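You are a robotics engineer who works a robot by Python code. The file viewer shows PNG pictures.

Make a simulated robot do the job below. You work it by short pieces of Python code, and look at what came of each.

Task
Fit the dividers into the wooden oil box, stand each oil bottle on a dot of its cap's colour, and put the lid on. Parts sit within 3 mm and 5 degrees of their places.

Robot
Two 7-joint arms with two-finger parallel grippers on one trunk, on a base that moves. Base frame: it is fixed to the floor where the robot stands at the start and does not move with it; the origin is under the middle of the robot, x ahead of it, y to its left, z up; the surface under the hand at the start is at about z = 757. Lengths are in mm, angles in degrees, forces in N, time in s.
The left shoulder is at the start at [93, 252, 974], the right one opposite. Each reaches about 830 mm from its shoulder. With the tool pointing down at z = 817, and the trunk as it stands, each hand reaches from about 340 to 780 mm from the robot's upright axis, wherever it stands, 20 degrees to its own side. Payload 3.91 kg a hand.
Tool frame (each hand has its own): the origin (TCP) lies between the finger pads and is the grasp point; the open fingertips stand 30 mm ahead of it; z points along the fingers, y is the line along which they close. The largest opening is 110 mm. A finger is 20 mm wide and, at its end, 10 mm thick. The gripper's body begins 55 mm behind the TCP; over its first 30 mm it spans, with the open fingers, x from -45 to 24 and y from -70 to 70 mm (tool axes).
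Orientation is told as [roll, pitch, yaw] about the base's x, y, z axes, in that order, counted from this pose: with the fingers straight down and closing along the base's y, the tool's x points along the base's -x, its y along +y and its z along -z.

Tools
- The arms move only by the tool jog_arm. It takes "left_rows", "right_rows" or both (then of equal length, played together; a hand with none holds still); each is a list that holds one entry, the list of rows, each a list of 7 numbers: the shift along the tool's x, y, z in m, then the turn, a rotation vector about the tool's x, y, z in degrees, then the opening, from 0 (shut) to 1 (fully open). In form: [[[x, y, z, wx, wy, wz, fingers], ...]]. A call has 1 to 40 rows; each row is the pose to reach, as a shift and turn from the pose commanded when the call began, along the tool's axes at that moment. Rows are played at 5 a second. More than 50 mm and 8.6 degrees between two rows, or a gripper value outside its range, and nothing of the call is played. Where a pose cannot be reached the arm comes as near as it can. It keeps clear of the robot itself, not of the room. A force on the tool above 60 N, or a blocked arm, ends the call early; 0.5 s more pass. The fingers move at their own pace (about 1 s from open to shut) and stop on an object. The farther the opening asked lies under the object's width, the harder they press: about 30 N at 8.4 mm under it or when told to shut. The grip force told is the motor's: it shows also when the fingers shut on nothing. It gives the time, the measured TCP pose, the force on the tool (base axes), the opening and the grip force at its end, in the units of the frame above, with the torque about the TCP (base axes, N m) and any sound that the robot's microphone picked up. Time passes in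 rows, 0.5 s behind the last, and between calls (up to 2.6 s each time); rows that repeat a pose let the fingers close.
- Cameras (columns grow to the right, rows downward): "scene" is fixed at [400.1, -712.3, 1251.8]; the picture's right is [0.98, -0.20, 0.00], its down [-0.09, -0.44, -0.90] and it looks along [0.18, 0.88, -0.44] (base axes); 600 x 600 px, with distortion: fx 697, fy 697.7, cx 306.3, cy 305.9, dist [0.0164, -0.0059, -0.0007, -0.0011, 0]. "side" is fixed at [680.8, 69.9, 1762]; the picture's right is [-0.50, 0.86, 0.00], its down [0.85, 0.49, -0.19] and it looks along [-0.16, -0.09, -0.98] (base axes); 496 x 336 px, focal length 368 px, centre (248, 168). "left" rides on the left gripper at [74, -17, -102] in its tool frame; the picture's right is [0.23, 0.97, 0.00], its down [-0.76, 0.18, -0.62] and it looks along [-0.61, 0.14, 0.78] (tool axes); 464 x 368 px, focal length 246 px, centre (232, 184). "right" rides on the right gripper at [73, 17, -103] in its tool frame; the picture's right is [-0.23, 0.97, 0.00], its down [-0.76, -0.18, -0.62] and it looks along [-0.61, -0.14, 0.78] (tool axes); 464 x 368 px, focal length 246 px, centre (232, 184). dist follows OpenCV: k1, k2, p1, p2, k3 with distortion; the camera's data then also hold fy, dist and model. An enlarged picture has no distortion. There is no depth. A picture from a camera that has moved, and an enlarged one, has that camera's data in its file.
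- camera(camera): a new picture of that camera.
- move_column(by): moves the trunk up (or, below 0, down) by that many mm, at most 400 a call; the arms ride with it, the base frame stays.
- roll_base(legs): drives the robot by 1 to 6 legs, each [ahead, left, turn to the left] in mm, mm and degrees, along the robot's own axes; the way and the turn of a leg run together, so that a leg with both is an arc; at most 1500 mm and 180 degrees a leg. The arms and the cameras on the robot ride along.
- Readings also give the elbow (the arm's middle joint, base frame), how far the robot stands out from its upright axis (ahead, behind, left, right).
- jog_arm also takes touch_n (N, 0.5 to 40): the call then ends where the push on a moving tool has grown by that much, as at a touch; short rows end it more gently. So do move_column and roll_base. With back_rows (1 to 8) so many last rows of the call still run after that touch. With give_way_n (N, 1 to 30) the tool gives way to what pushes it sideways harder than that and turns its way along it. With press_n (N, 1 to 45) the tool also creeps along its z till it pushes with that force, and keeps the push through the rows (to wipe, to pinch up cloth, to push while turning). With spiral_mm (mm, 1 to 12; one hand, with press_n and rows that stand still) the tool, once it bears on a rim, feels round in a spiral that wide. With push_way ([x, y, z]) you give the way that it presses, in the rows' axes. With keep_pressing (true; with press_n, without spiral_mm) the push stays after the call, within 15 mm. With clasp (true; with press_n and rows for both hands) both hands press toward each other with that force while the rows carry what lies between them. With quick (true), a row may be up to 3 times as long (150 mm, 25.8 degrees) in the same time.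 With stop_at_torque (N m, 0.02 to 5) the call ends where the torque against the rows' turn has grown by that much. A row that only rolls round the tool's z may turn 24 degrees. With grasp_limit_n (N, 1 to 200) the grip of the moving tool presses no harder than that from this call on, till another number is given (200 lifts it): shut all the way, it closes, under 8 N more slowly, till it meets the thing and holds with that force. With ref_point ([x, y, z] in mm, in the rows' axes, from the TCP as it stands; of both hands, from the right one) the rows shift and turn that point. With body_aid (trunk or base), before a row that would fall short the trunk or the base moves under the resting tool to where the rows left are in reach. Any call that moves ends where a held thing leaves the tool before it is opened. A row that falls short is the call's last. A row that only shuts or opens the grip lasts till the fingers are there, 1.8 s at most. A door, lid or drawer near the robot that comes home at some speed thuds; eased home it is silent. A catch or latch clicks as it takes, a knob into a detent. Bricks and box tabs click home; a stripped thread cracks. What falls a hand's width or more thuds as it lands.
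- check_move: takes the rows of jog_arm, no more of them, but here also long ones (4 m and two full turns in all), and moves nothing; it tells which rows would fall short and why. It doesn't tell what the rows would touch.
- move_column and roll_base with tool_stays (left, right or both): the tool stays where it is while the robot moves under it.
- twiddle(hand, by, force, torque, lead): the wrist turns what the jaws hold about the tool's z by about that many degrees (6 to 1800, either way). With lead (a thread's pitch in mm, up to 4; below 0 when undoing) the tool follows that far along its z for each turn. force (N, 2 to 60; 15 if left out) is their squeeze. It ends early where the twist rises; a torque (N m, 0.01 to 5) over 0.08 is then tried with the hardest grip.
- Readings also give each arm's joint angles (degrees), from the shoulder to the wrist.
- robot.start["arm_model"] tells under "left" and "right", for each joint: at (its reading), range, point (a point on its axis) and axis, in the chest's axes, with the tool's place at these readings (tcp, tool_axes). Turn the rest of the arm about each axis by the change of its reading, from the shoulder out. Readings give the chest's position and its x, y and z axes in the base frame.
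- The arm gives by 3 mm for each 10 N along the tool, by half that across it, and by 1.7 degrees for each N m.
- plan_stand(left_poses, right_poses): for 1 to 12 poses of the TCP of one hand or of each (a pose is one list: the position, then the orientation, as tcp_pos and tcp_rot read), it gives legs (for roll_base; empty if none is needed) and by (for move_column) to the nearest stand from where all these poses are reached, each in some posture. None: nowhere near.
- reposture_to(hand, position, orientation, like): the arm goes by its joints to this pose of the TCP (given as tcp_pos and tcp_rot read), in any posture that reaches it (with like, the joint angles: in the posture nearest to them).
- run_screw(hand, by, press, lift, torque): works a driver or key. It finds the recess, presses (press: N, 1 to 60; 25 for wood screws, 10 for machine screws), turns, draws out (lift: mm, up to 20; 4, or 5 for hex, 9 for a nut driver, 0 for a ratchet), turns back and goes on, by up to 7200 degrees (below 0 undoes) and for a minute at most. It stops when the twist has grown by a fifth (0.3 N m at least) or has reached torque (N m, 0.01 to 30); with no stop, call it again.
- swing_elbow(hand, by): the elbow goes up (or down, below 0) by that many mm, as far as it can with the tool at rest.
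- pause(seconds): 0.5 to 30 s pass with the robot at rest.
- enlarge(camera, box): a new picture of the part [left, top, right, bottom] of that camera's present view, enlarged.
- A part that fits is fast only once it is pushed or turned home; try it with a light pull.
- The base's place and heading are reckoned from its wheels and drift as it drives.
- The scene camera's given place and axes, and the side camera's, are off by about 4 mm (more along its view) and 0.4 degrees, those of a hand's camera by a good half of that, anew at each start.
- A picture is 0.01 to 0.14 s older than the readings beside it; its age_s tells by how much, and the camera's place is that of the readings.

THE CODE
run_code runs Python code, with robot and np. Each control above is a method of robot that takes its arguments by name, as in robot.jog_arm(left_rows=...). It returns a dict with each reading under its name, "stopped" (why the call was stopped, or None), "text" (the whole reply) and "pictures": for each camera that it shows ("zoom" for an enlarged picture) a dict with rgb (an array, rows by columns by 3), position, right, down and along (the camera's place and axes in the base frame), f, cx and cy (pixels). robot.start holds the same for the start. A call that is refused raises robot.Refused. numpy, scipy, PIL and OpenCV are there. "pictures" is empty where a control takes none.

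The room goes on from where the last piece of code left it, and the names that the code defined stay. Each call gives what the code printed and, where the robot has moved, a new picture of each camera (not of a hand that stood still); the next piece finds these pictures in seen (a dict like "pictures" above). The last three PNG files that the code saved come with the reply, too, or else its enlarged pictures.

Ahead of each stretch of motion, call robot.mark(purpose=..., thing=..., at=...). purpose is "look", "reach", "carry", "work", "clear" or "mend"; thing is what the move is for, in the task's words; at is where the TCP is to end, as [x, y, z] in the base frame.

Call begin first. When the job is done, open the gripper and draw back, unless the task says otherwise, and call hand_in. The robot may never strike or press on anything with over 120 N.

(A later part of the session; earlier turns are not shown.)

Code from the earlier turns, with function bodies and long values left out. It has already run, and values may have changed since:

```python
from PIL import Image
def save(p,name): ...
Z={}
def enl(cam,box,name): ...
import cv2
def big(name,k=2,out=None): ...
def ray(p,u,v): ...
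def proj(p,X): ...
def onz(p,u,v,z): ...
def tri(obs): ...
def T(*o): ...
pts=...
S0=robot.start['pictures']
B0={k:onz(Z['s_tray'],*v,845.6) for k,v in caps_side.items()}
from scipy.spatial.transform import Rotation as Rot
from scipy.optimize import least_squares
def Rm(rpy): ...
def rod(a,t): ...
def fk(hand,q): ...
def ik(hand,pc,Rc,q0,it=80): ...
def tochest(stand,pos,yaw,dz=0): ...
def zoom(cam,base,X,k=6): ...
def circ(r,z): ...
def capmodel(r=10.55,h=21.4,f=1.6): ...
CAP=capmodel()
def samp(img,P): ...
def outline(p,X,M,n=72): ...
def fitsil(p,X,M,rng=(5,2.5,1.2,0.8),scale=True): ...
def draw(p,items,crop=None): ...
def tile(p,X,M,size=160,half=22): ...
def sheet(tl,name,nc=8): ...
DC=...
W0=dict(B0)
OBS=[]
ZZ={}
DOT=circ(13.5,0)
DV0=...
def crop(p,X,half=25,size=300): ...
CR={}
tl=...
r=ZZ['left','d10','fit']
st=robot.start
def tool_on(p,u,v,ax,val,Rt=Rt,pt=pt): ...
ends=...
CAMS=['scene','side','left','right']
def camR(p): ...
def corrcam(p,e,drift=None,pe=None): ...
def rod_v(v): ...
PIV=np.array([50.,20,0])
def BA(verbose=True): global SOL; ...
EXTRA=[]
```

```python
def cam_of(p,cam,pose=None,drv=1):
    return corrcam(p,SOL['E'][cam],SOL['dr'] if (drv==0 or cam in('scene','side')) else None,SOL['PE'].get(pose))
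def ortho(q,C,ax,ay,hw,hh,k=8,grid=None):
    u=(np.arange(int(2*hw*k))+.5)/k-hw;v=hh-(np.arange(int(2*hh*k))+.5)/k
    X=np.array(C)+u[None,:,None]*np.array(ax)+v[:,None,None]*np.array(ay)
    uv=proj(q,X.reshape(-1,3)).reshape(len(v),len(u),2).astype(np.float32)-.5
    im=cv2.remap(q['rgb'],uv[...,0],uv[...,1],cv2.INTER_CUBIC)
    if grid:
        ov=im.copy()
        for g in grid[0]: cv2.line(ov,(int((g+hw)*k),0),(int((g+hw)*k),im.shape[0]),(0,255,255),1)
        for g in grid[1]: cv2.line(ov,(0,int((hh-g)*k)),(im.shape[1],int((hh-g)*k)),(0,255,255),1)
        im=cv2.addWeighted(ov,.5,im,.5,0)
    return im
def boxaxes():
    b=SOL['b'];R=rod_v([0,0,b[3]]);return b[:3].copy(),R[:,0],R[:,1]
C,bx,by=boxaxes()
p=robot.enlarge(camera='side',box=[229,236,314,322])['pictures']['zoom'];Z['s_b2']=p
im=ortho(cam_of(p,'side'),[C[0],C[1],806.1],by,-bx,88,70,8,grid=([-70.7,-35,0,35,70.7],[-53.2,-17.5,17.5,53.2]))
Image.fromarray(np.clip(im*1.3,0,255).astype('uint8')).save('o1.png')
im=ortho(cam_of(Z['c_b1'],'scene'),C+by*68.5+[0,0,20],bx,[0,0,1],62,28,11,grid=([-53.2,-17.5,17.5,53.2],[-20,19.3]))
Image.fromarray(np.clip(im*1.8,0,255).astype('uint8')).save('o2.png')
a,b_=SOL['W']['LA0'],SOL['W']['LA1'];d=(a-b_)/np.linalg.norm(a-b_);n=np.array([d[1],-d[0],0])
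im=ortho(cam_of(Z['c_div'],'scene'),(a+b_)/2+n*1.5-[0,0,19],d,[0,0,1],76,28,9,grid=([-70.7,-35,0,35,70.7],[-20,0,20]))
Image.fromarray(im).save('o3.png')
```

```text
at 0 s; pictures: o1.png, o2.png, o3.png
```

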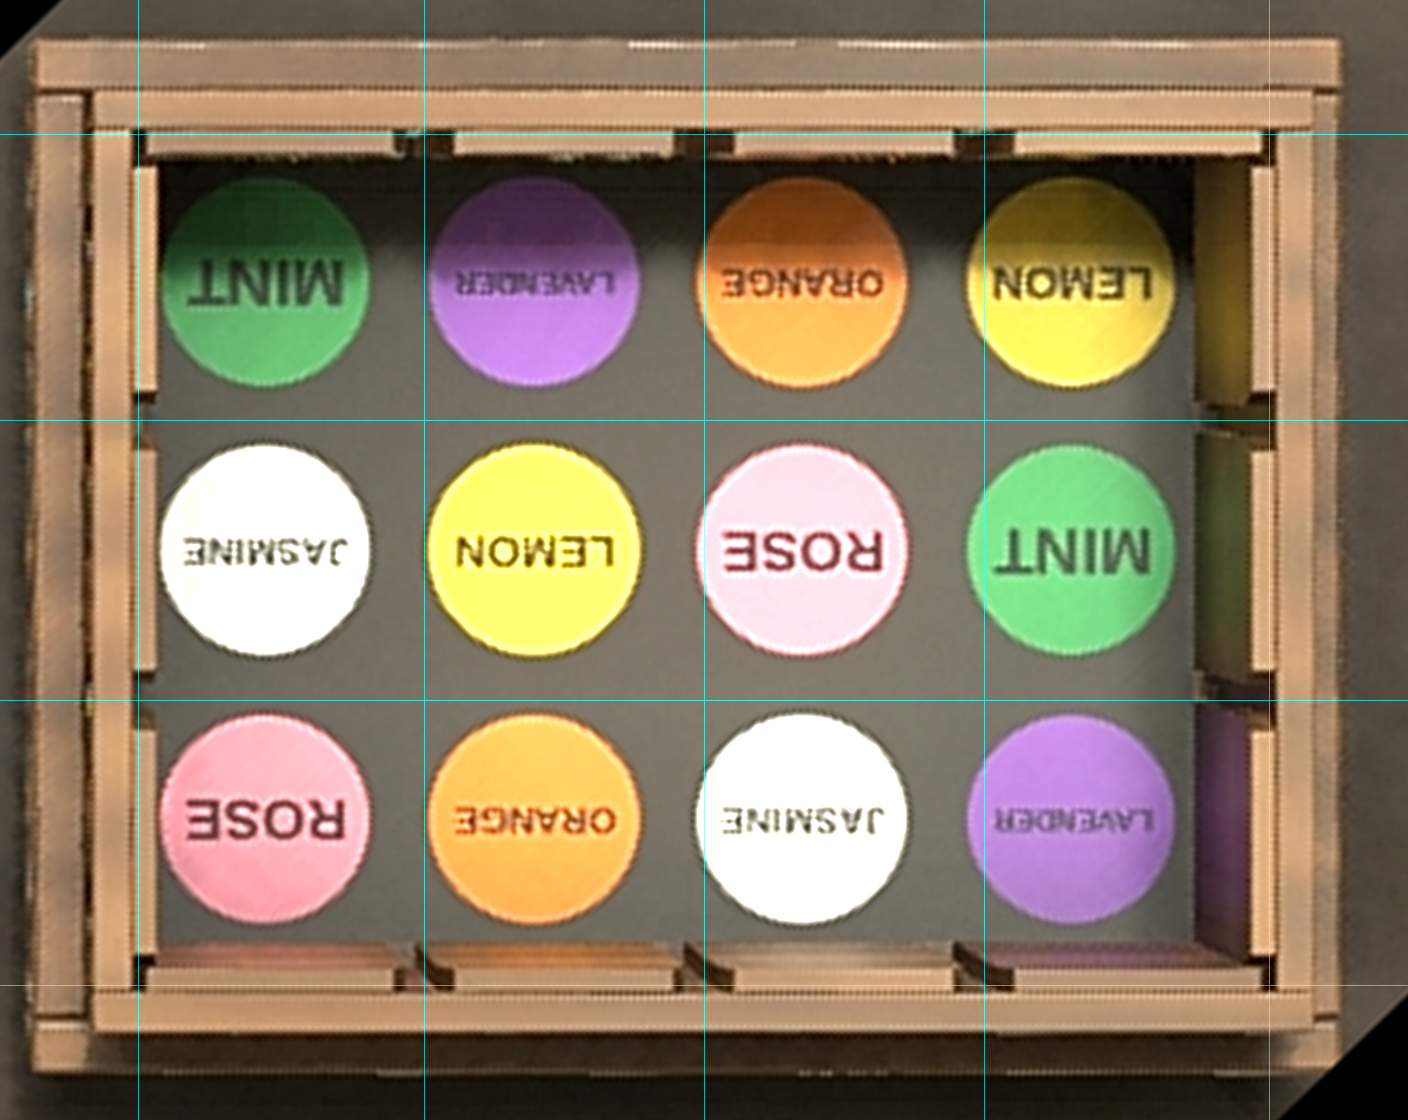

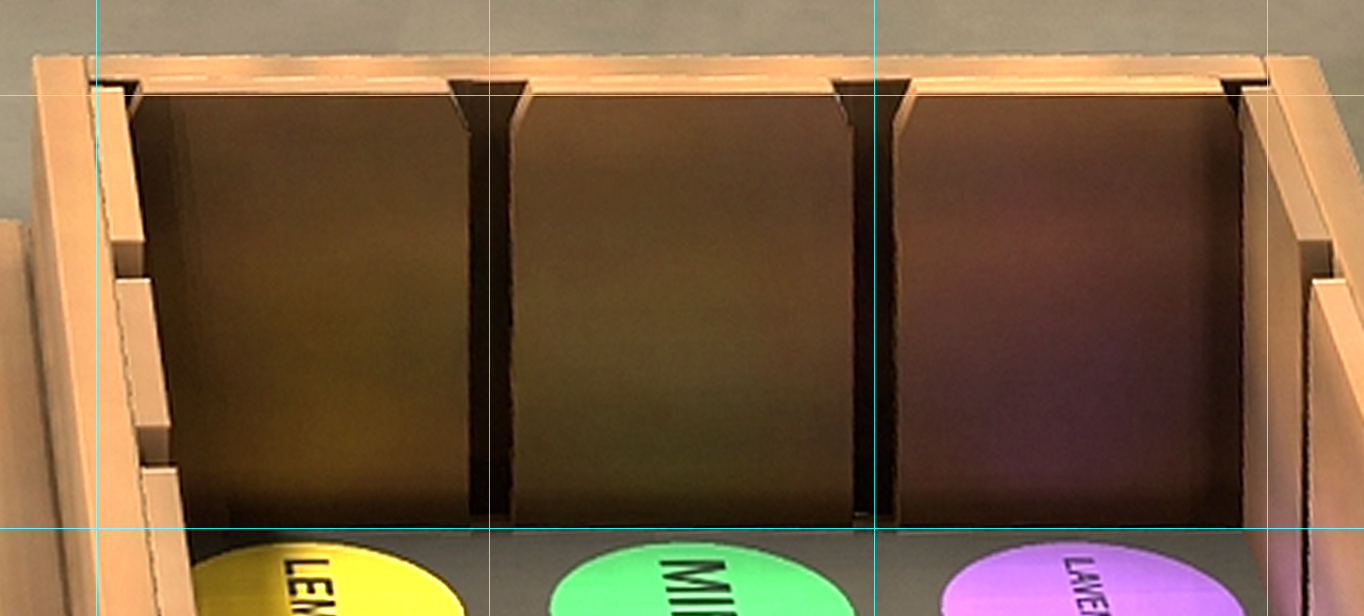

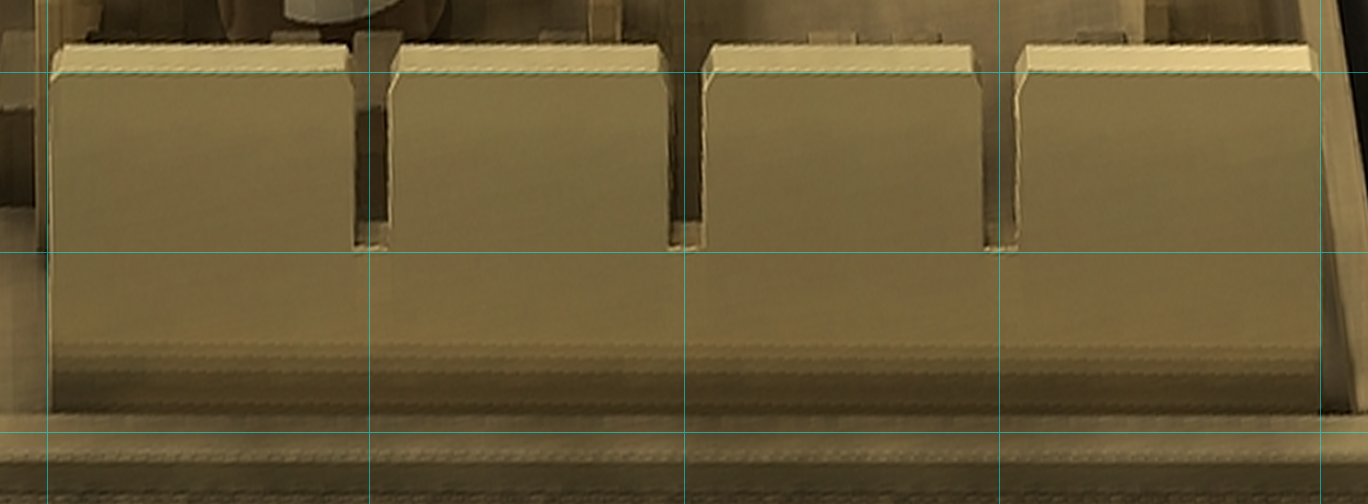

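```python
robot.mark(purpose='reach',thing='long divider',at=[514,-6,1052])
r=robot.roll_base(legs=[[44,31,-27]]);print(r['text']);LAST=r
```

```text
time_s: 1.9
left_tcp_pos: [512.2, -6.3, 1052.9]
left_tcp_rot: [-0.1, 0.1, -26.8]
left_wrist_force: [0.7, -0.8, 0.2]
left_moment: [0.0, 0.02, -0.01]
left_opening: 110.0
left_gripper_force: 0.1
left_joint angles: [152.1, 40.1, -72.0, 106.3, 120.7, -115.2, 76.3]
left_elbow: [549.7, 264.1, 1101.1]
right_tcp_pos: [303.3, -329.6, 1112.6]
right_tcp_rot: [0.1, 0.0, -26.6]
right_wrist_force: [0.4, 0.7, -0.2]
right_moment: [0.02, 0.01, -0.02]
right_opening: 110.1
right_gripper_force: 0.1
right_joint angles: [168.0, 41.5, -80.0, 103.8, -47.8, 115.2, -105.1]
right_elbow: [110.0, -513.8, 1151.0]
trunk travel left (down, up): [-232.0, 282.0]
robot x, y, heading: [46.0, 18.0, -26.6]
stands out: [471.0, 323.0, 517.0, 521.0]
chest position: [116.9, -15.7, 985.8]
chest axes: [[0.7119, -0.3584, -0.604], [0.4498, 0.8931, 0.0002], [0.5394, -0.2718, 0.797]]
at 2 s; pictures: scene, right, left, side
```

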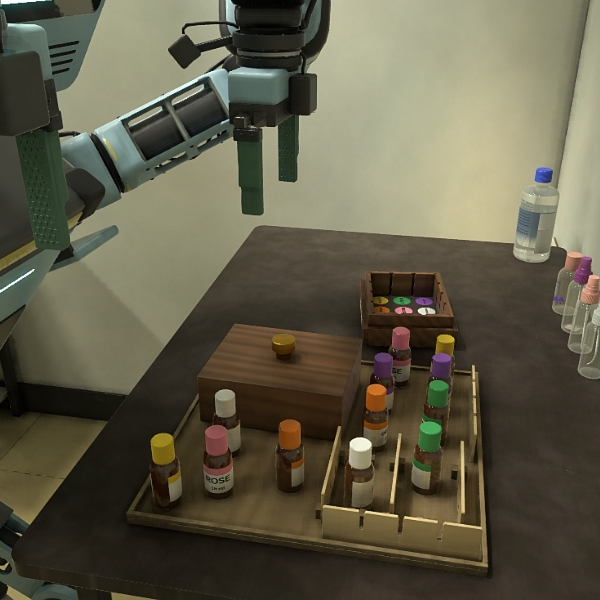

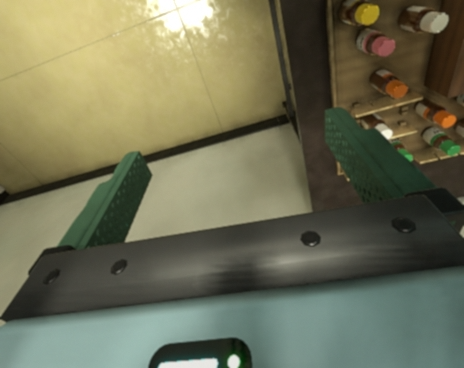

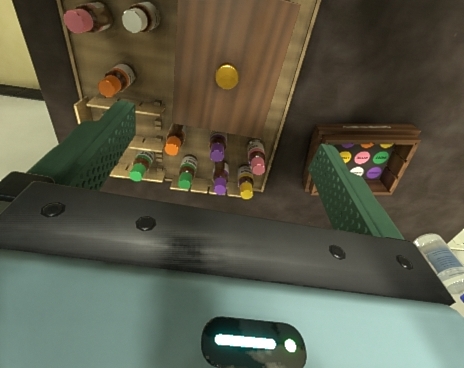

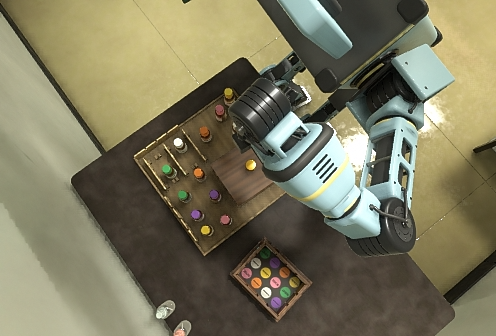

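```python
GONE=set()
def observe(cam,pose,names=None,first=6,minn=56,show=True,vmax=215):
    base=robot.camera(camera=cam)['pictures'][cam];q=cam_of(base,cam);tl=[];used=[]
    for k in (names or [k for k in SOL['W'] if k in B0 or k in DC]):
        if k in GONE: continue
        X=SOL['W'][k];u,v=proj(q,X)
        if (X-q['position'])@q['along']<30 or not(4<u<460 and 4<v<vmax): continue
        M=DOT if k[0]=='d' else CAP
        dist=(X-q['position'])@q['along']
        p=zoom(cam,q,X+M.mean(0),k=min(6,dist/45));pq=cam_of(p,cam)
        r=fitsil(pq,X,M,rng=(first,first/2,1.2,0.8))
        if r is None or r[3]<minn or abs(r[2])>0.3: continue
        OBS.append(dict(cam=cam,name=k,p=p,uv=r[1],n=r[3],drv=1,pose=pose));tl.append(tile(pq,r[0],M,half=25));used.append((k,np.round(r[0]-X,1).tolist(),int(r[3])))
    print(pose,used)
    if show and tl: sheet(tl,'obs_'+pose)
observe('left','l1');observe('right','r1')
base=robot.camera(camera='scene')['pictures']['scene']
Rt=Rm(LAST['left_tcp_rot']);pt=np.array(LAST['left_tcp_pos'])
tl=[]
for s in (-1,1):
    X=pt+Rt@[0,55*s,30];p=zoom('scene',base,X);c=crop(p,X,20,600);CR['ft',s]=c
    q=cam_of(c,'scene');tl.append(draw(c,[proj(q,pt+np.array([[x,55*s,30] for x in np.linspace(-10,10,21)]+[[10,(55+y)*s,30] for y in range(10)]+[[-10,(55+y)*s,30] for y in range(10)])@Rt.T)]))
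sheet(tl,'ft',2)
```

```text
l1 [('P1', [1.4, 2.4, 0.7], 71), ('W1', [1.1, 2.0, 0.5], 72), ('O1', [1.0, 2.4, 0.3], 68), ('O2', [0.5, 2.4, -0.1], 69), ('V1', [0.2, 2.1, -0.2], 63), ('P2', [0.0, 2.1, -0.4], 64), ('Y2', [0.0, 2.3, -0.4], 68), ('d12', [-0.4, 1.6, -0.6], 72), ('d13', [-0.5, 1.6, -0.7], 72), ('d23', [-0.5, 1.8, -0.7], 72)]
r1 [('Y1', [0.2, 1.0, -0.4], 71), ('P1', [0.3, 1.2, -0.4], 70), ('W1', [0.3, 1.4, -0.6], 71), ('O1', [0.4, 1.3, -0.4], 70), ('O2', [0.6, 1.8, -0.6], 68)]
at 2 s; pictures: obs_l1.png, obs_r1.png, ft.png
```

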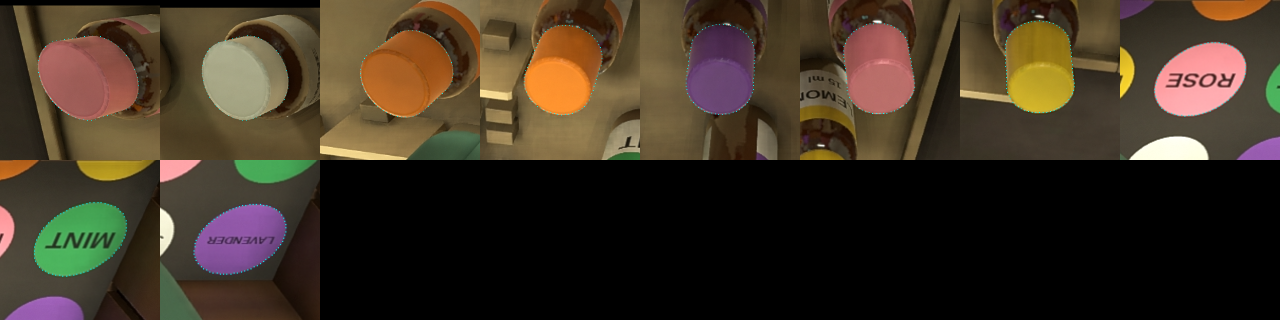

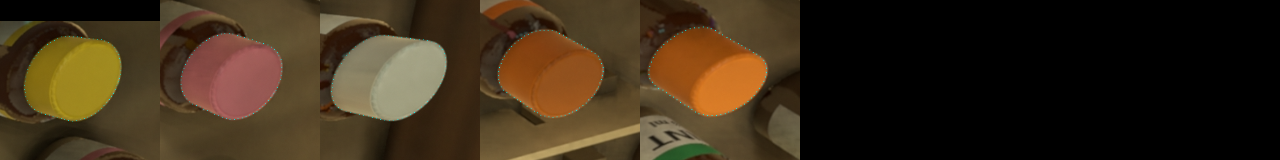

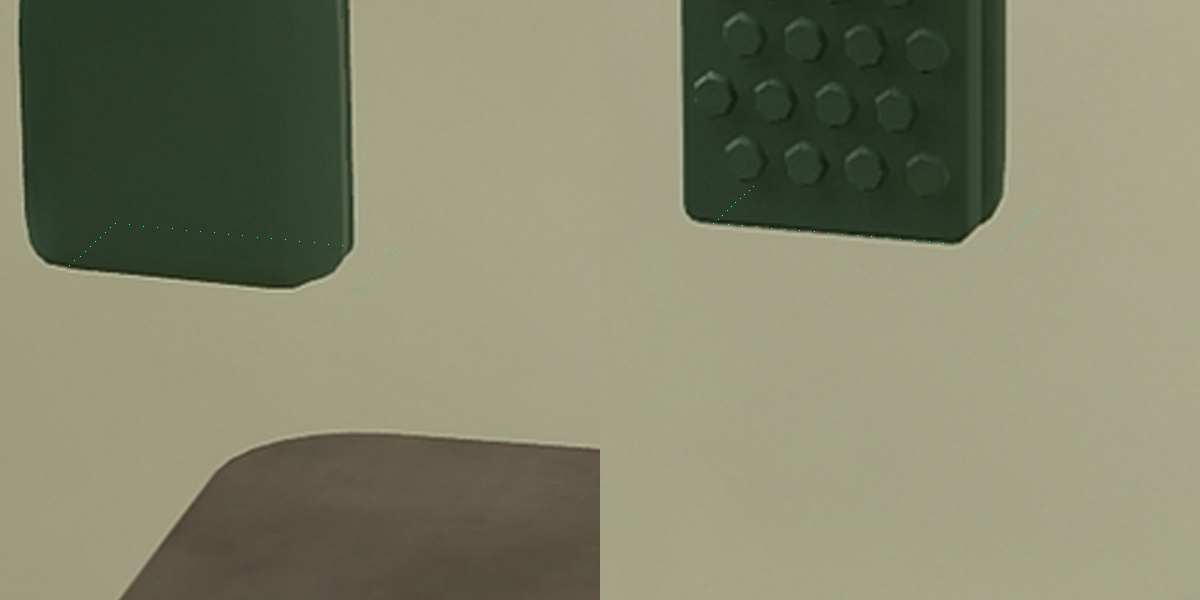

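```python
TOBS=[]
def BA(verbose=True):
    global SOL
    names=[k for k in W0 if k[0]!='d' and any(o['name']==k for o in OBS)]
    poses=sorted({o['pose'] for o in OBS+TOBS if o.get('pose')})
    x0=np.r_[np.concatenate([SOL['E'][c] for c in CAMS]),SOL['dr'],SOL['b'],np.concatenate([SOL['W'].get(k,W0[k]) for k in names]),np.concatenate([SOL['PE'].get(k,np.zeros(6)) for k in poses]),SOL.get('tip',0)]
    def unpack(x):
        E={c:x[6*i:6*i+6] for i,c in enumerate(CAMS)};dr=x[24:27];b=x[27:33]
        W={k:x[33+3*i:36+3*i] for i,k in enumerate(names)};n=33+3*len(names)
        PE={k:x[n+6*i:n+6*i+6] for i,k in enumerate(poses)}
        Rb=rod_v([0,0,b[3]])
        for i in range(3):
            for j in range(4): W['d%d%d'%(i,j)]=b[:3]+Rb@[(i-1)*b[4],(j-1.5)*b[5],0]
        return E,dr,b,W,PE
    def camof(o,E,dr,PE):
        fixed=o['cam'] in('scene','side');p=o['p']
        R=camR(p);e=E[o['cam']];c=np.array(p['position'])+R@e[:3];R=R@rod_v(e[3:])
        if not fixed and o.get('pose'):
            pe=PE[o['pose']];t=TCPS[o['pose']][0];D=rod_v(pe[3:]);c=t+D@(c-t)+pe[:3];R=D@R
        if fixed or o['drv']==0:
            D=rod_v([0,0,dr[2]]);c=D@(c-PIV)+PIV+[dr[0],dr[1],0];R=D@R
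        return c,R
    def res(x,full=False):
        E,dr,b,W,PE=unpack(x);r=[];cache={}
        for o in OBS+TOBS:
            p=o['p'];key=(o['cam'],o.get('pose'))
            if key not in cache: cache[key]=camof(o,E,dr,PE)
            c,R=cache[key]
            if 'loc' in o:
                t,Rt=TCPS[o['pose']];pe=PE[o['pose']];X=t+pe[:3]+rod_v(pe[3:])@Rt@(np.array(o['loc'])+[0,0,x[-1]])
                if o['drv']==0: D=rod_v([0,0,dr[2]]);X=D@(X-PIV)+PIV+[dr[0],dr[1],0]
            else: X=W[o['name']]
            d=(X-c)@R
            e=d[:2]-d[2]*(o['uv']-[p['cx'],p['cy']])/p['f']
            r.append(e if full else e/o.get('sig',0.2))
        if full: return r
        for c in CAMS: r+=[E[c][:3]/([2.5,2.5,4] if c in('scene','side') else [1.8,1.8,2.8]),E[c][3:]/(0.3 if c in('scene','side') else 0.2)]
        r.append(dr/[3,3,0.7])
        for k in poses: r+=[PE[k][:3]/0.3,PE[k][3:]/0.1]
        for grp,s in [([k for k in names if k in B0],0.1),([k for k in names if k[:2] in DV0],0.4),([k for k in names if k[:3]=='lip'],0.2)]:
            zs=np.array([W[k][2] for k in grp]);r.append((zs-zs.mean())/s)
        r.append([(b[4]-b[5])/0.05,x[-1]/0.7])
        return np.concatenate(r)
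    s=least_squares(res,x0,loss='soft_l1',f_scale=2,x_scale='jac',max_nfev=25)
    E,dr,b,W,PE=unpack(s.x);SOL=dict(E=E,dr=dr,b=b,W=W,PE=PE,tip=s.x[-1])
    r=res(s.x,True);cov=np.linalg.inv(s.jac.T@s.jac);sd=np.sqrt(np.diag(cov))
    if verbose:
        for c in CAMS: print(c,E[c])
        print('drift',dr,'box',b,'+-',sd[27:33],'tip',s.x[-1])
        for k in PE: print(k,PE[k])
        print('rms',np.sqrt(np.mean(np.square(r))))
        for o,e in zip(OBS+TOBS,r):
            if np.abs(e).max()>2.5*o.get('sig',0.2) or 'loc' in o: print('  out',o['cam'],o.get('pose'),o.get('name',o.get('loc')),e)
def cam_of(p,cam,pose=None,drv=1):
    q=corrcam(p,SOL['E'][cam],SOL['dr'] if (drv==0 or cam in('scene','side')) else None)
    if pose in SOL['PE'] and cam in('left','right'):
        pe=SOL['PE'][pose];t=TCPS[pose][0];D=rod_v(pe[3:])
        q.update(position=t+D@(q['position']-t)+pe[:3],right=D@q['right'],down=D@q['down'],along=D@q['along'])
    return q
def tcp(r,h='left'): return np.array(r[h+'_tcp_pos'],float),Rm(r[h+'_tcp_rot'])
TCPS={'l0':tcp(st),'r0':tcp(st,'right'),'l1':tcp(LAST),'r1':tcp(LAST,'right')}
for nm,U,V,loc in [('l_f1',273,97,[9.6,55,29.6]),('l_f1',180,272,[-9.6,55,29.6]),('l_f2',964,143,[9.6,-55,29.6]),('l_f2',969,378,[-9.6,-55,29.6])]:
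    TOBS.append(dict(cam='left',p=Z[nm],uv=np.array([U,V])/2.5,loc=loc,pose='l0',drv=0,sig=0.5))
TOBS.append(dict(cam='scene',p=CR['ft',1],uv=np.array([226,233.5]),loc=[0,55,30],pose='l1',drv=1,sig=0.3))
TOBS.append(dict(cam='scene',p=CR['ft',-1],uv=np.array([352,252.]),loc=[-10,-55,29.6],pose='l1',drv=1,sig=0.5))
import time;t0=time.time();BA();print(time.time()-t0)
for k,v in SOL['W'].items(): print(k,v)
```

```text
scene [ 2.67  1.9   1.17 -0.16  0.19 -0.27]
side [ 0.44 -0.02  3.63 -0.2   0.09  0.08]
left [ 1.18  3.2   0.58 -0.26  0.07 -0.02]
right [ 2.81 -0.48 -0.03 -0.03  0.01  0.1 ]
drift [ 0.57 -1.01  0.18] box [739.01 174.3  765.85 -13.75  35.    34.99] +- [0.88 0.99 1.2  0.13 0.11 0.11] tip -0.08406529809296695
l0 [ 0.02  0.03  0.02  0.02 -0.02  0.02]
l1 [-0.09 -0.06  0.03  0.   -0.01 -0.04]
r0 [-0.04 -0.04  0.02 -0.01 -0.01 -0.02]
r1 [ 0.09  0.07 -0.03  0.01 -0.01 -0.  ]
rms 0.21171729546439477
  out left l0 [9.6, 55, 29.6] [-0.42 -0.12]
  out left l0 [-9.6, 55, 29.6] [-0.37  0.04]
  out left l0 [9.6, -55, 29.6] [ 0.49 -0.09]
  out left l0 [-9.6, -55, 29.6] [0.36 0.03]
  out scene l1 [0, 55, 30] [-0.15 -0.01]
  out scene l1 [-10, -55, 29.6] [ 0.55 -0.48]
3.285104751586914
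Y1 [ 379.74 -162.51  840.81]
P1 [ 430.89 -159.11  840.81]
W1 [445.19 -98.05 840.82]
O1 [ 502.27 -163.59  840.78]
W2 [ 562.71 -205.02  840.79]
G1 [ 636.59 -193.29  840.8 ]
O2 [ 603.95 -118.33  840.8 ]
G2 [ 671.71 -123.58  840.8 ]
V1 [630.88 -56.12 840.77]
V2 [696.84 -69.46 840.8 ]
P2 [670.93   0.67 840.8 ]
Y2 [717.38 -27.83 840.82]
LA0 [ 649.49 -294.65  803.8 ]
LA1 [ 518.67 -241.11  803.94]
S10 [ 522.31 -224.57  803.75]
S11 [ 562.89 -126.24  803.8 ]
S20 [ 581.44 -248.95  803.84]
S21 [ 621.92 -150.54  803.78]
S30 [ 640.58 -273.24  803.73]
S31 [ 681.03 -174.6   803.71]
LB0 [ 698.79 -167.25  803.7 ]
LB1 [753.44 -36.61 803.75]
lip00 [664.88 113.17 805.17]
lip20 [777.87  86.25 805.16]
lip03 [701.   264.07 805.13]
lip23 [813.36 235.68 805.14]
d00 [692.55 131.63 765.85]
d01 [700.86 165.62 765.85]
d02 [709.17 199.61 765.85]
d03 [717.49 233.6  765.85]
d10 [726.54 123.32 765.85]
d11 [734.86 157.31 765.85]
d12 [743.17 191.29 765.85]
d13 [751.48 225.28 765.85]
d20 [760.54 115.   765.85]
d21 [768.85 148.99 765.85]
d22 [777.17 182.98 765.85]
d23 [785.48 216.97 765.85]
at 2 s; pictures: none, as the robot has not moved
```

```python
def state(r=None):
    r=r or LAST;return np.r_[r['left_tcp_pos'],r['left_tcp_rot'][2],r['left_opening']]
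def plan(wps,start=None,vmax=44,wmax=8.0,acc=15,vend=None):
    # wps: (x,y,z,yaw,opening[,blend]); corners are rounded; returns one pose per row
    P=[state() if start is None else np.array(start,float)]+[np.array(w[:5],float) for w in wps]
    bl=[0]+[w[5] if len(w)>5 else 30 for w in wps];sc=np.array([1,1,1,vmax/wmax,0.0])
    L=lambda a,b:max(np.linalg.norm((a-b)[:3]),abs(a[3]-b[3])*sc[3],1e-6)
    D=[P[0]];t=np.linspace(0,1,60)[1:,None]
    for i in range(1,len(P)-1):
        l0,l1=L(P[i],P[i-1]),L(P[i],P[i+1])
        a=P[i]+(P[i-1]-P[i])*min(bl[i]/l0,0.5 if i>1 else 0.9);b=P[i]+(P[i+1]-P[i])*min(bl[i]/l1,0.5 if i<len(P)-2 else 0.9)
        D+=list(D[-1]+(a-D[-1])*t);D+=list((1-t)**2*a+2*t*(1-t)*P[i]+t**2*b)
    D+=list(D[-1]+(P[-1]-D[-1])*t);D=np.array(D)
    ds=np.array([L(D[i],D[i+1]) for i in range(len(D)-1)]);s=np.r_[0,np.cumsum(ds)]
    ss=np.linspace(0,s[-1],600);sm=(ss[1:]+ss[:-1])/2
    v=np.minimum(vmax,np.minimum(np.sqrt(2*acc*sm+16),np.sqrt(2*(vend or acc)*(s[-1]-sm)+4)))
    T_=np.r_[0,np.cumsum(np.diff(ss)/v)];n=max(1,int(np.ceil(T_[-1])))
    sr=np.interp(np.arange(1,n+1)/n*T_[-1],T_,ss)
    return np.c_[[np.interp(sr,s,D[:,k]) for k in range(5)]].T
def torows(poses,tilt=(0,0)):
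    p,R=tcp(LAST);rows=[]
    for w in poses:
        rows.append(list(R.T@(np.array(w[:3])-p)/1000)+list(np.degrees(Rot.from_matrix(R.T@Rm([tilt[0],tilt[1],w[3]])).as_rotvec()))+[float(np.clip(w[4]/110,0,1))])
    return [[float(x) for x in r] for r in rows]
def brief(r):
    print('t',r['time_s'],'pos',r['left_tcp_pos'],'rot',r['left_tcp_rot'],'F',r['left_wrist_force'],'M',r['left_moment'],'open',r['left_opening'],'grip',r['left_gripper_force'],'q',r['left_joint angles'],'stopped',r['stopped'])
    ex=[l for l in r['text'].split('\n') if not l.startswith(('time_s','left_tcp','left_wrist_force:','left_moment','left_opening','left_gripper','left_joint','left_elbow','right_','trunk travel','robot x','stands out','chest '))]
    if ex: print('   ',ex)
def play(poses,tilt=(0,0),**kw):
    global LAST
    LAST=robot.jog_arm(left_rows=[torows(poses,tilt)],**kw);brief(LAST);return LAST
def go(wps,kw={},**k): return play(plan(wps,**k),**kw)
def divider(k):
    a,b=SOL['W'][k+'0'],SOL['W'][k+'1'];d=(a-b)[:2];return (a+b)/2+[0,0,1.2],np.degrees(np.arctan2(d[1],d[0])),np.linalg.norm(d)
for k in DV0: print(k,divider(k))
def dirv(yaw): return np.array([np.cos(np.radians(yaw)),np.sin(np.radians(yaw)),0])
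c,yaw,_=divider('LA');g=c+9*dirv(yaw)
chk=[[g[0],g[1],880,yaw,12],[g[0],g[1],818,yaw,12],[g[0],g[1],920,yaw,12],[756,170,920,-104,12],[756,170,818,-104,12],[726,-102,818,-113,12],[542,-175,818,-113,12],[660,-224,818,-113,12]]
print(robot.check_move(left_rows=[torows(chk)])['text'])
chk=[[380,-162,950,-59,30],[380,-162,853,-59,30],[380,-162,950,-59,30],[717,233,950,-59,30],[717,233,853,-59,30],[717,233,950,-59,30],[785,217,950,-59,30],[520,-13,960,-25,30],[739,174,965,-104,30]]
print(robot.check_move(left_rows=[torows(chk)])['text'])
```

```text
LA (array([ 584.08, -267.88,  805.07]), np.float64(-22.258590266831256), np.float64(141.34832669588505))
S1 (array([ 542.6 , -175.41,  804.97]), np.float64(-112.42579014299648), np.float64(106.3756214518555))
S2 (array([ 601.68, -199.75,  805.01]), np.float64(-112.36245108548972), np.float64(106.4157367083569))
S3 (array([ 660.81, -223.92,  804.92]), np.float64(-112.29879555892185), np.float64(106.61485017604438))
LB (array([ 726.12, -101.93,  804.93]), np.float64(-112.70158474514459), np.float64(141.6062036322409))
every row is in reach
every row is in reach
at 2 s; pictures: scene, side
```

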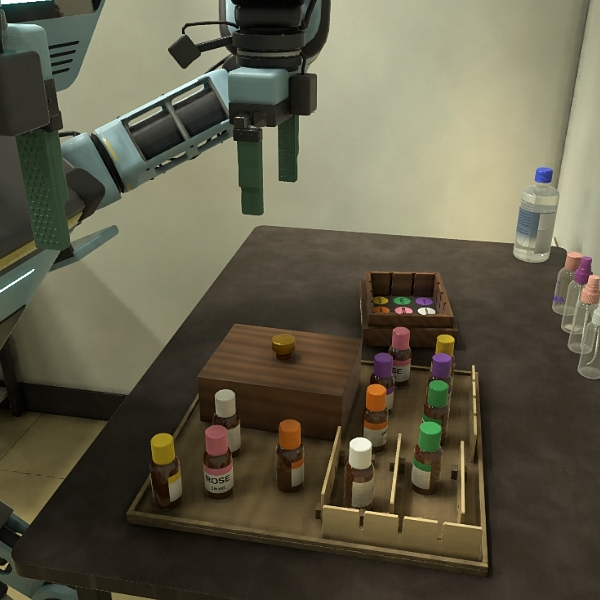

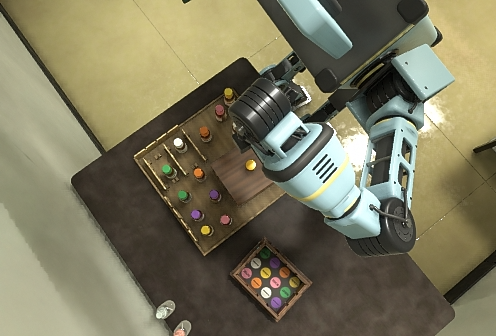

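```python
robot.mark(purpose='reach',thing='long divider',at=[g[0],g[1],817])
go([(g[0],g[1],925,yaw,14,60),(g[0],g[1],850,yaw,14)]);print(g,yaw)
TCPS['l2']=tcp(LAST);observe('left','l2',first=4)
```

```text
t 4.7 pos [593.9, -271.2, 849.7] rot [-0.1, -0.1, -22.3] F [-0.2, 0.4, -1.0] M [-0.02, 0.01, -0.03] open 14.7 grip 0.1 q [134.6, 0.7, -91.3, 57.1, 97.0, -93.0, 61.0] stopped None
    ["left joints allow a turn about the tool's z of: [230.0, -110.0]"]
[ 592.41 -271.29  805.07] -22.258590266831256
l2 [('W2', [-0.7, -2.2, -0.3], 68), ('G1', [-1.4, -2.0, -0.9], 67)]
at 5 s; pictures: scene, left, side, obs_l2.png
```

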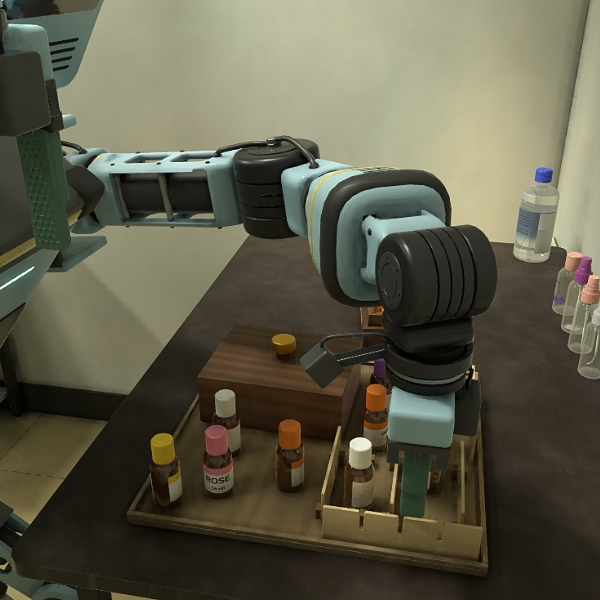

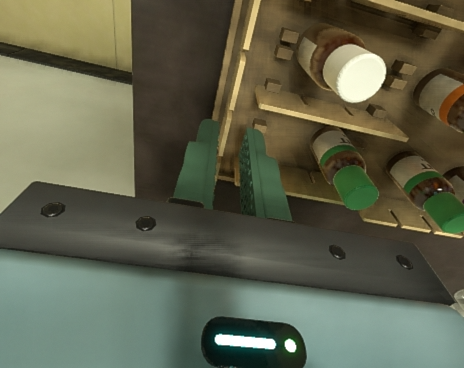

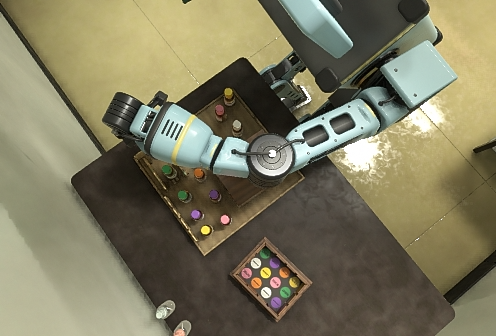

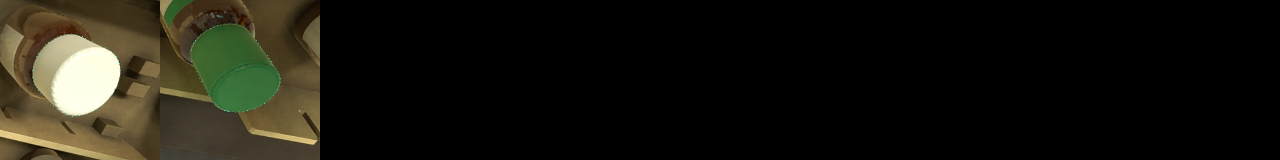

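```python
BA()
def boxlines(c,yaw,L,T_,H,n=40):
    # top face outline and vertical end edges of an upright plate, c = middle of its top
    d=dirv(yaw);m=dirv(yaw+90);P=[]
    for s in (-1,1):
        P+=[c+d*t+m*s*T_/2 for t in np.linspace(-L/2,L/2,n)]
        for e in (-1,1): P+=[c+d*e*L/2+m*s*T_/2-[0,0,h] for h in np.linspace(0,H,n//3)]
    return np.array(P)
def view(cam,box,items,name,pose=None,k=2,gain=1):
    p=robot.enlarge(camera=cam,box=box)['pictures']['zoom'];Z[name]=p;q=cam_of(p,cam,pose)
    im=np.clip(cv2.resize(p['rgb'],None,fx=k,fy=k,interpolation=cv2.INTER_CUBIC)*float(gain),0,255).astype('uint8')
    for P,col in zip(items,[(0,255,255),(255,0,255),(255,60,0),(0,255,0)]*5):
        for u,v in np.atleast_2d(proj(q,P))*k:
            if abs(u)<5000 and abs(v)<5000: cv2.circle(im,(int(u),int(v)),1,col,-1)
    Image.fromarray(im).save(name+'.png');return q
def tips(op=None):
    t,R=tcp(LAST);h=(op or LAST['left_opening'])/2
    return t+np.array([[x,s*h,30] for x in np.linspace(-10,10,11) for s in(-1,1)]+[[x,s*(h+y),30] for x in(-10,10) for s in(-1,1) for y in range(0,10,2)])@R.T
DL=np.vstack([boxlines(*divider(k),3,39) for k in DV0])
view('left',[160,0,400,200],[DL,tips()],'v1','l2',2.5)
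view('scene',[360,450,490,570],[DL,tips()],'v2',None,2)
```

```text
scene [ 2.74  3.39 -2.8  -0.15  0.21 -0.25]
side [-0.05 -0.06  0.66 -0.21  0.07  0.12]
left [ 1.27  3.47  0.09 -0.21  0.07  0.05]
right [ 1.17 -0.72 -0.65 -0.03 -0.02  0.12]
drift [ 0.33 -0.14  0.17] box [740.1  175.02 764.07 -13.79  35.16  35.16] +- [0.66 0.89 0.93 0.11 0.08 0.08] tip 0.016658529832857604
l0 [ 0.02  0.05  0.01  0.02 -0.02  0.03]
l1 [-0.13 -0.12 -0.21 -0.02  0.02 -0.05]
l2 [ 0.08  0.09  0.24  0.04 -0.02 -0.02]
r0 [-0.04 -0.01  0.01  0.01 -0.01 -0.02]
r1 [ 0.05  0.02 -0.02 -0.   -0.   -0.01]
rms 0.22758416928026107
  out left l0 [9.6, 55, 29.6] [-0.75 -0.28]
  out left l0 [-9.6, 55, 29.6] [-0.65 -0.16]
  out left l0 [9.6, -55, 29.6] [ 0.59 -0.04]
  out left l0 [-9.6, -55, 29.6] [0.47 0.02]
  out scene l1 [0, 55, 30] [-0.18 -0.09]
  out scene l1 [-10, -55, 29.6] [ 0.7  -0.77]
at 5 s; pictures: v1.png, v2.png
```

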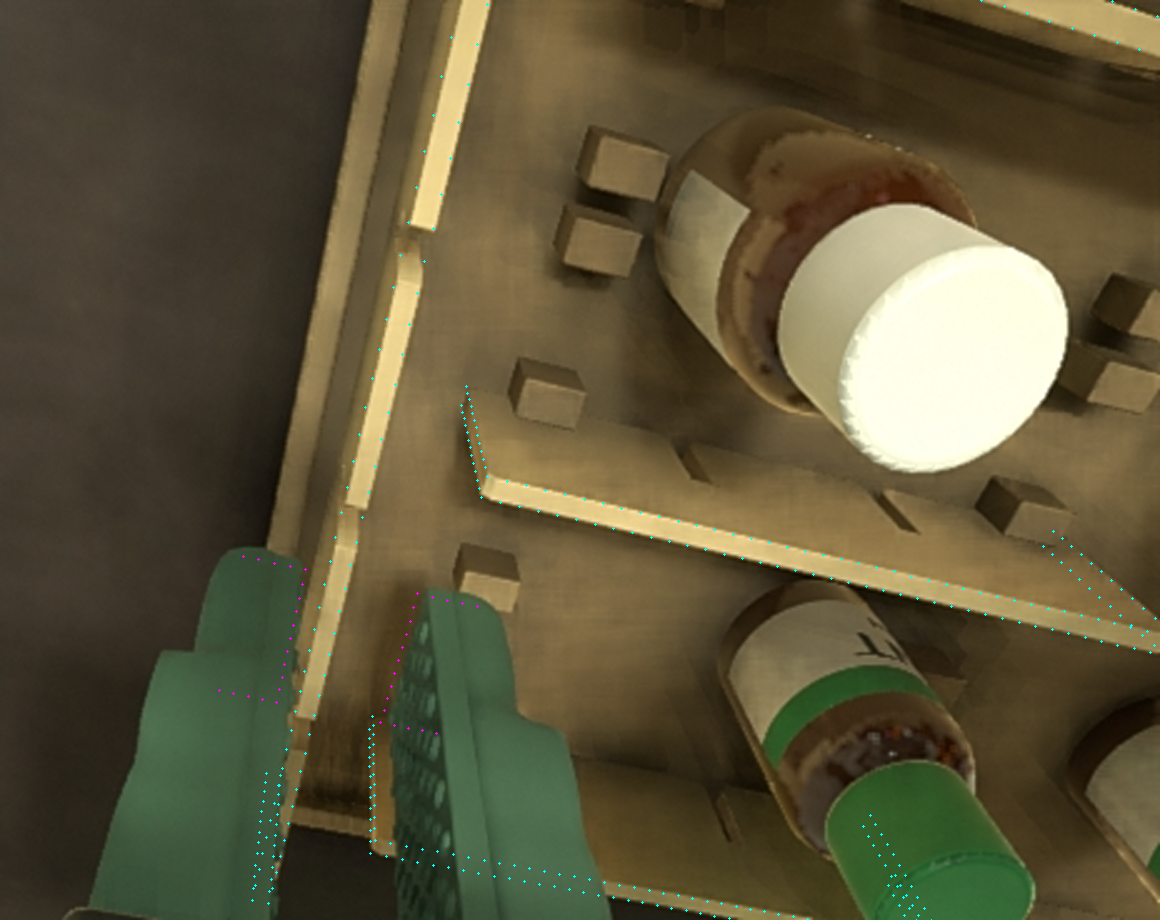

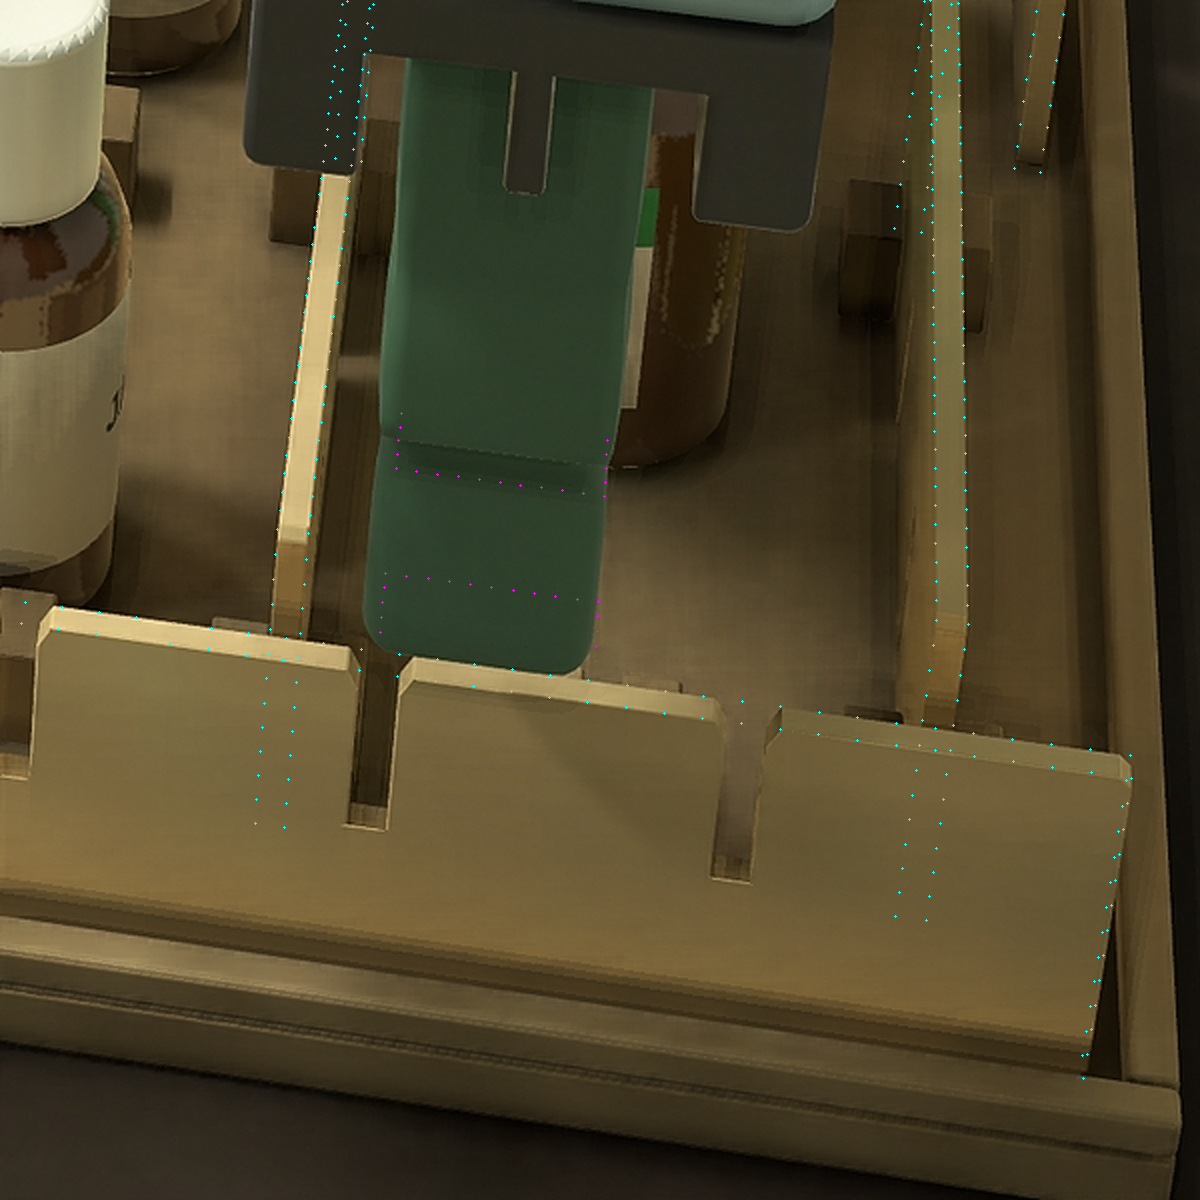

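```python
TOBS.append(dict(cam='scene',p=Z['v2'],uv=np.array([481,655])/2,loc=[0,-16,30],pose='l2',drv=1,sig=np.array([0.3,2.0])))
for o in TOBS[:4]: o['loc'][1]=np.sign(o['loc'][1])*55.6
BA(False);print(SOL['b'],SOL['E']['left'])
c,yaw,L=divider('LA');g=c+9*dirv(yaw);print(c,yaw,L,g)
zg=c[2]+12
P=plan([(g[0],g[1],zg+22,yaw,14,5),(g[0],g[1],zg,yaw,14)],acc=8)
play(np.vstack([P,[[g[0],g[1],zg,yaw,0]]*2]))
GR={'LA':dict(tcp=state().copy(),c=c.copy(),yaw=yaw)}
```

```text
[740.11 175.44 763.91 -13.74  35.2   35.19] [ 1.12  3.66 -0.1  -0.19  0.09  0.04]
[ 584.35 -269.28  803.29] -22.258316374052118 142.15163456383456 [ 592.68 -272.69  803.29]
t 6.5 pos [593.1, -272.3, 814.0] rot [0.2, 0.0, -22.3] F [0.3, -0.6, 0.5] M [0.0, -0.02, -0.04] open 1.9 grip 30.4 q [131.3, 0.7, -92.2, 57.8, 94.7, -90.6, 61.6] stopped None
    ['left_mean force: [0.04, 0.36, 0.01]', "left joints allow a turn about the tool's z of: [230.0, -110.0]"]
at 7 s; pictures: scene, left, side
```

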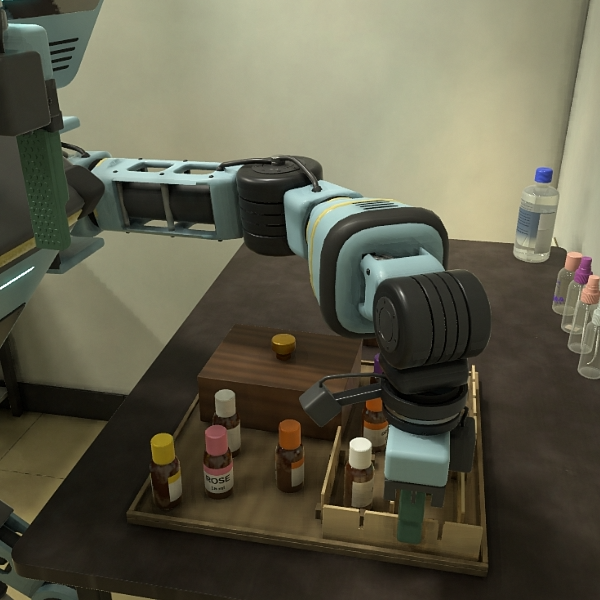

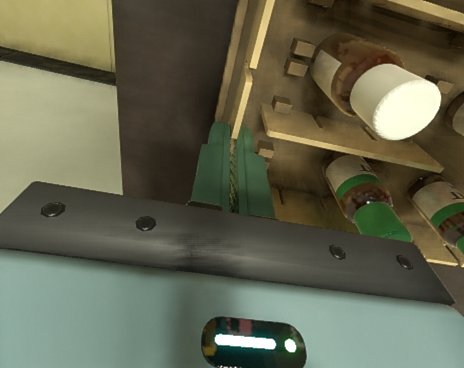

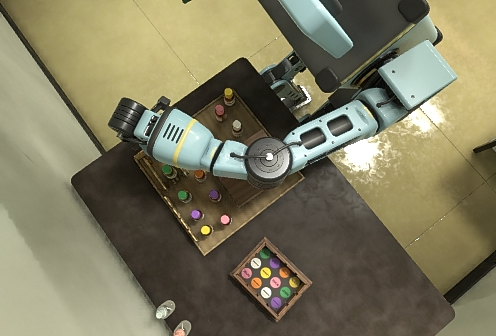

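```python
TCPS['l3']=tcp(LAST);observe('left','l3',names=['W2'],first=3,show=False)
DL=boxlines(*divider('LA'),3,39)
view('scene',[360,470,490,580],[DL,tips()],'v2',None,2)
view('left',[170,0,330,170],[DL,tips()],'v1','l3',2.5)
C,bx,by=boxaxes();yb=SOL['b'][3]
t,R=tcp(LAST);off=R.T@(divider('LA')[0]-t);print('in hand',off)
tg=C+17.5*bx;tg=tg-Rm([0,0,yb-90])@np.array([off[0],0,0]);print(tg)
robot.mark(purpose='carry',thing='long divider',at=[tg[0],tg[1],814])
s=state()
go([(s[0],s[1],918,s[3],0,35),(tg[0],tg[1],918,yb-90,0,35),(tg[0],tg[1],866,yb-90,0)])
TCPS['l4']=tcp(LAST);observe('left','l4',first=4)
```

```text
l3 [('W2', [-0.1, -0.4, -0.1], 70)]
in hand [ 9.24 -0.57 10.7 ]
[754.91 162.31 763.91]
t 10.2 pos [752.3, 163.7, 866.1] rot [-0.2, 0.1, -103.8] F [0.6, 0.4, -0.3] M [0.02, -0.01, 0.01] open 1.9 grip 30.0 q [134.1, 62.2, -86.0, 84.1, 92.3, -100.5, -54.7] stopped None
    ["left joints allow a turn about the tool's z of: [110.0, -220.0]"]
l4 [('d00', [-0.5, -1.7, 1.4], 72), ('d01', [-0.5, -2.0, 1.6], 72), ('d02', [-0.6, -2.4, 1.9], 72), ('d11', [-0.9, -1.9, 1.5], 72), ('d12', [-1.0, -2.3, 1.8], 72)]
at 10 s; pictures: scene, left, side, v2.png, v1.png, obs_l4.png
```

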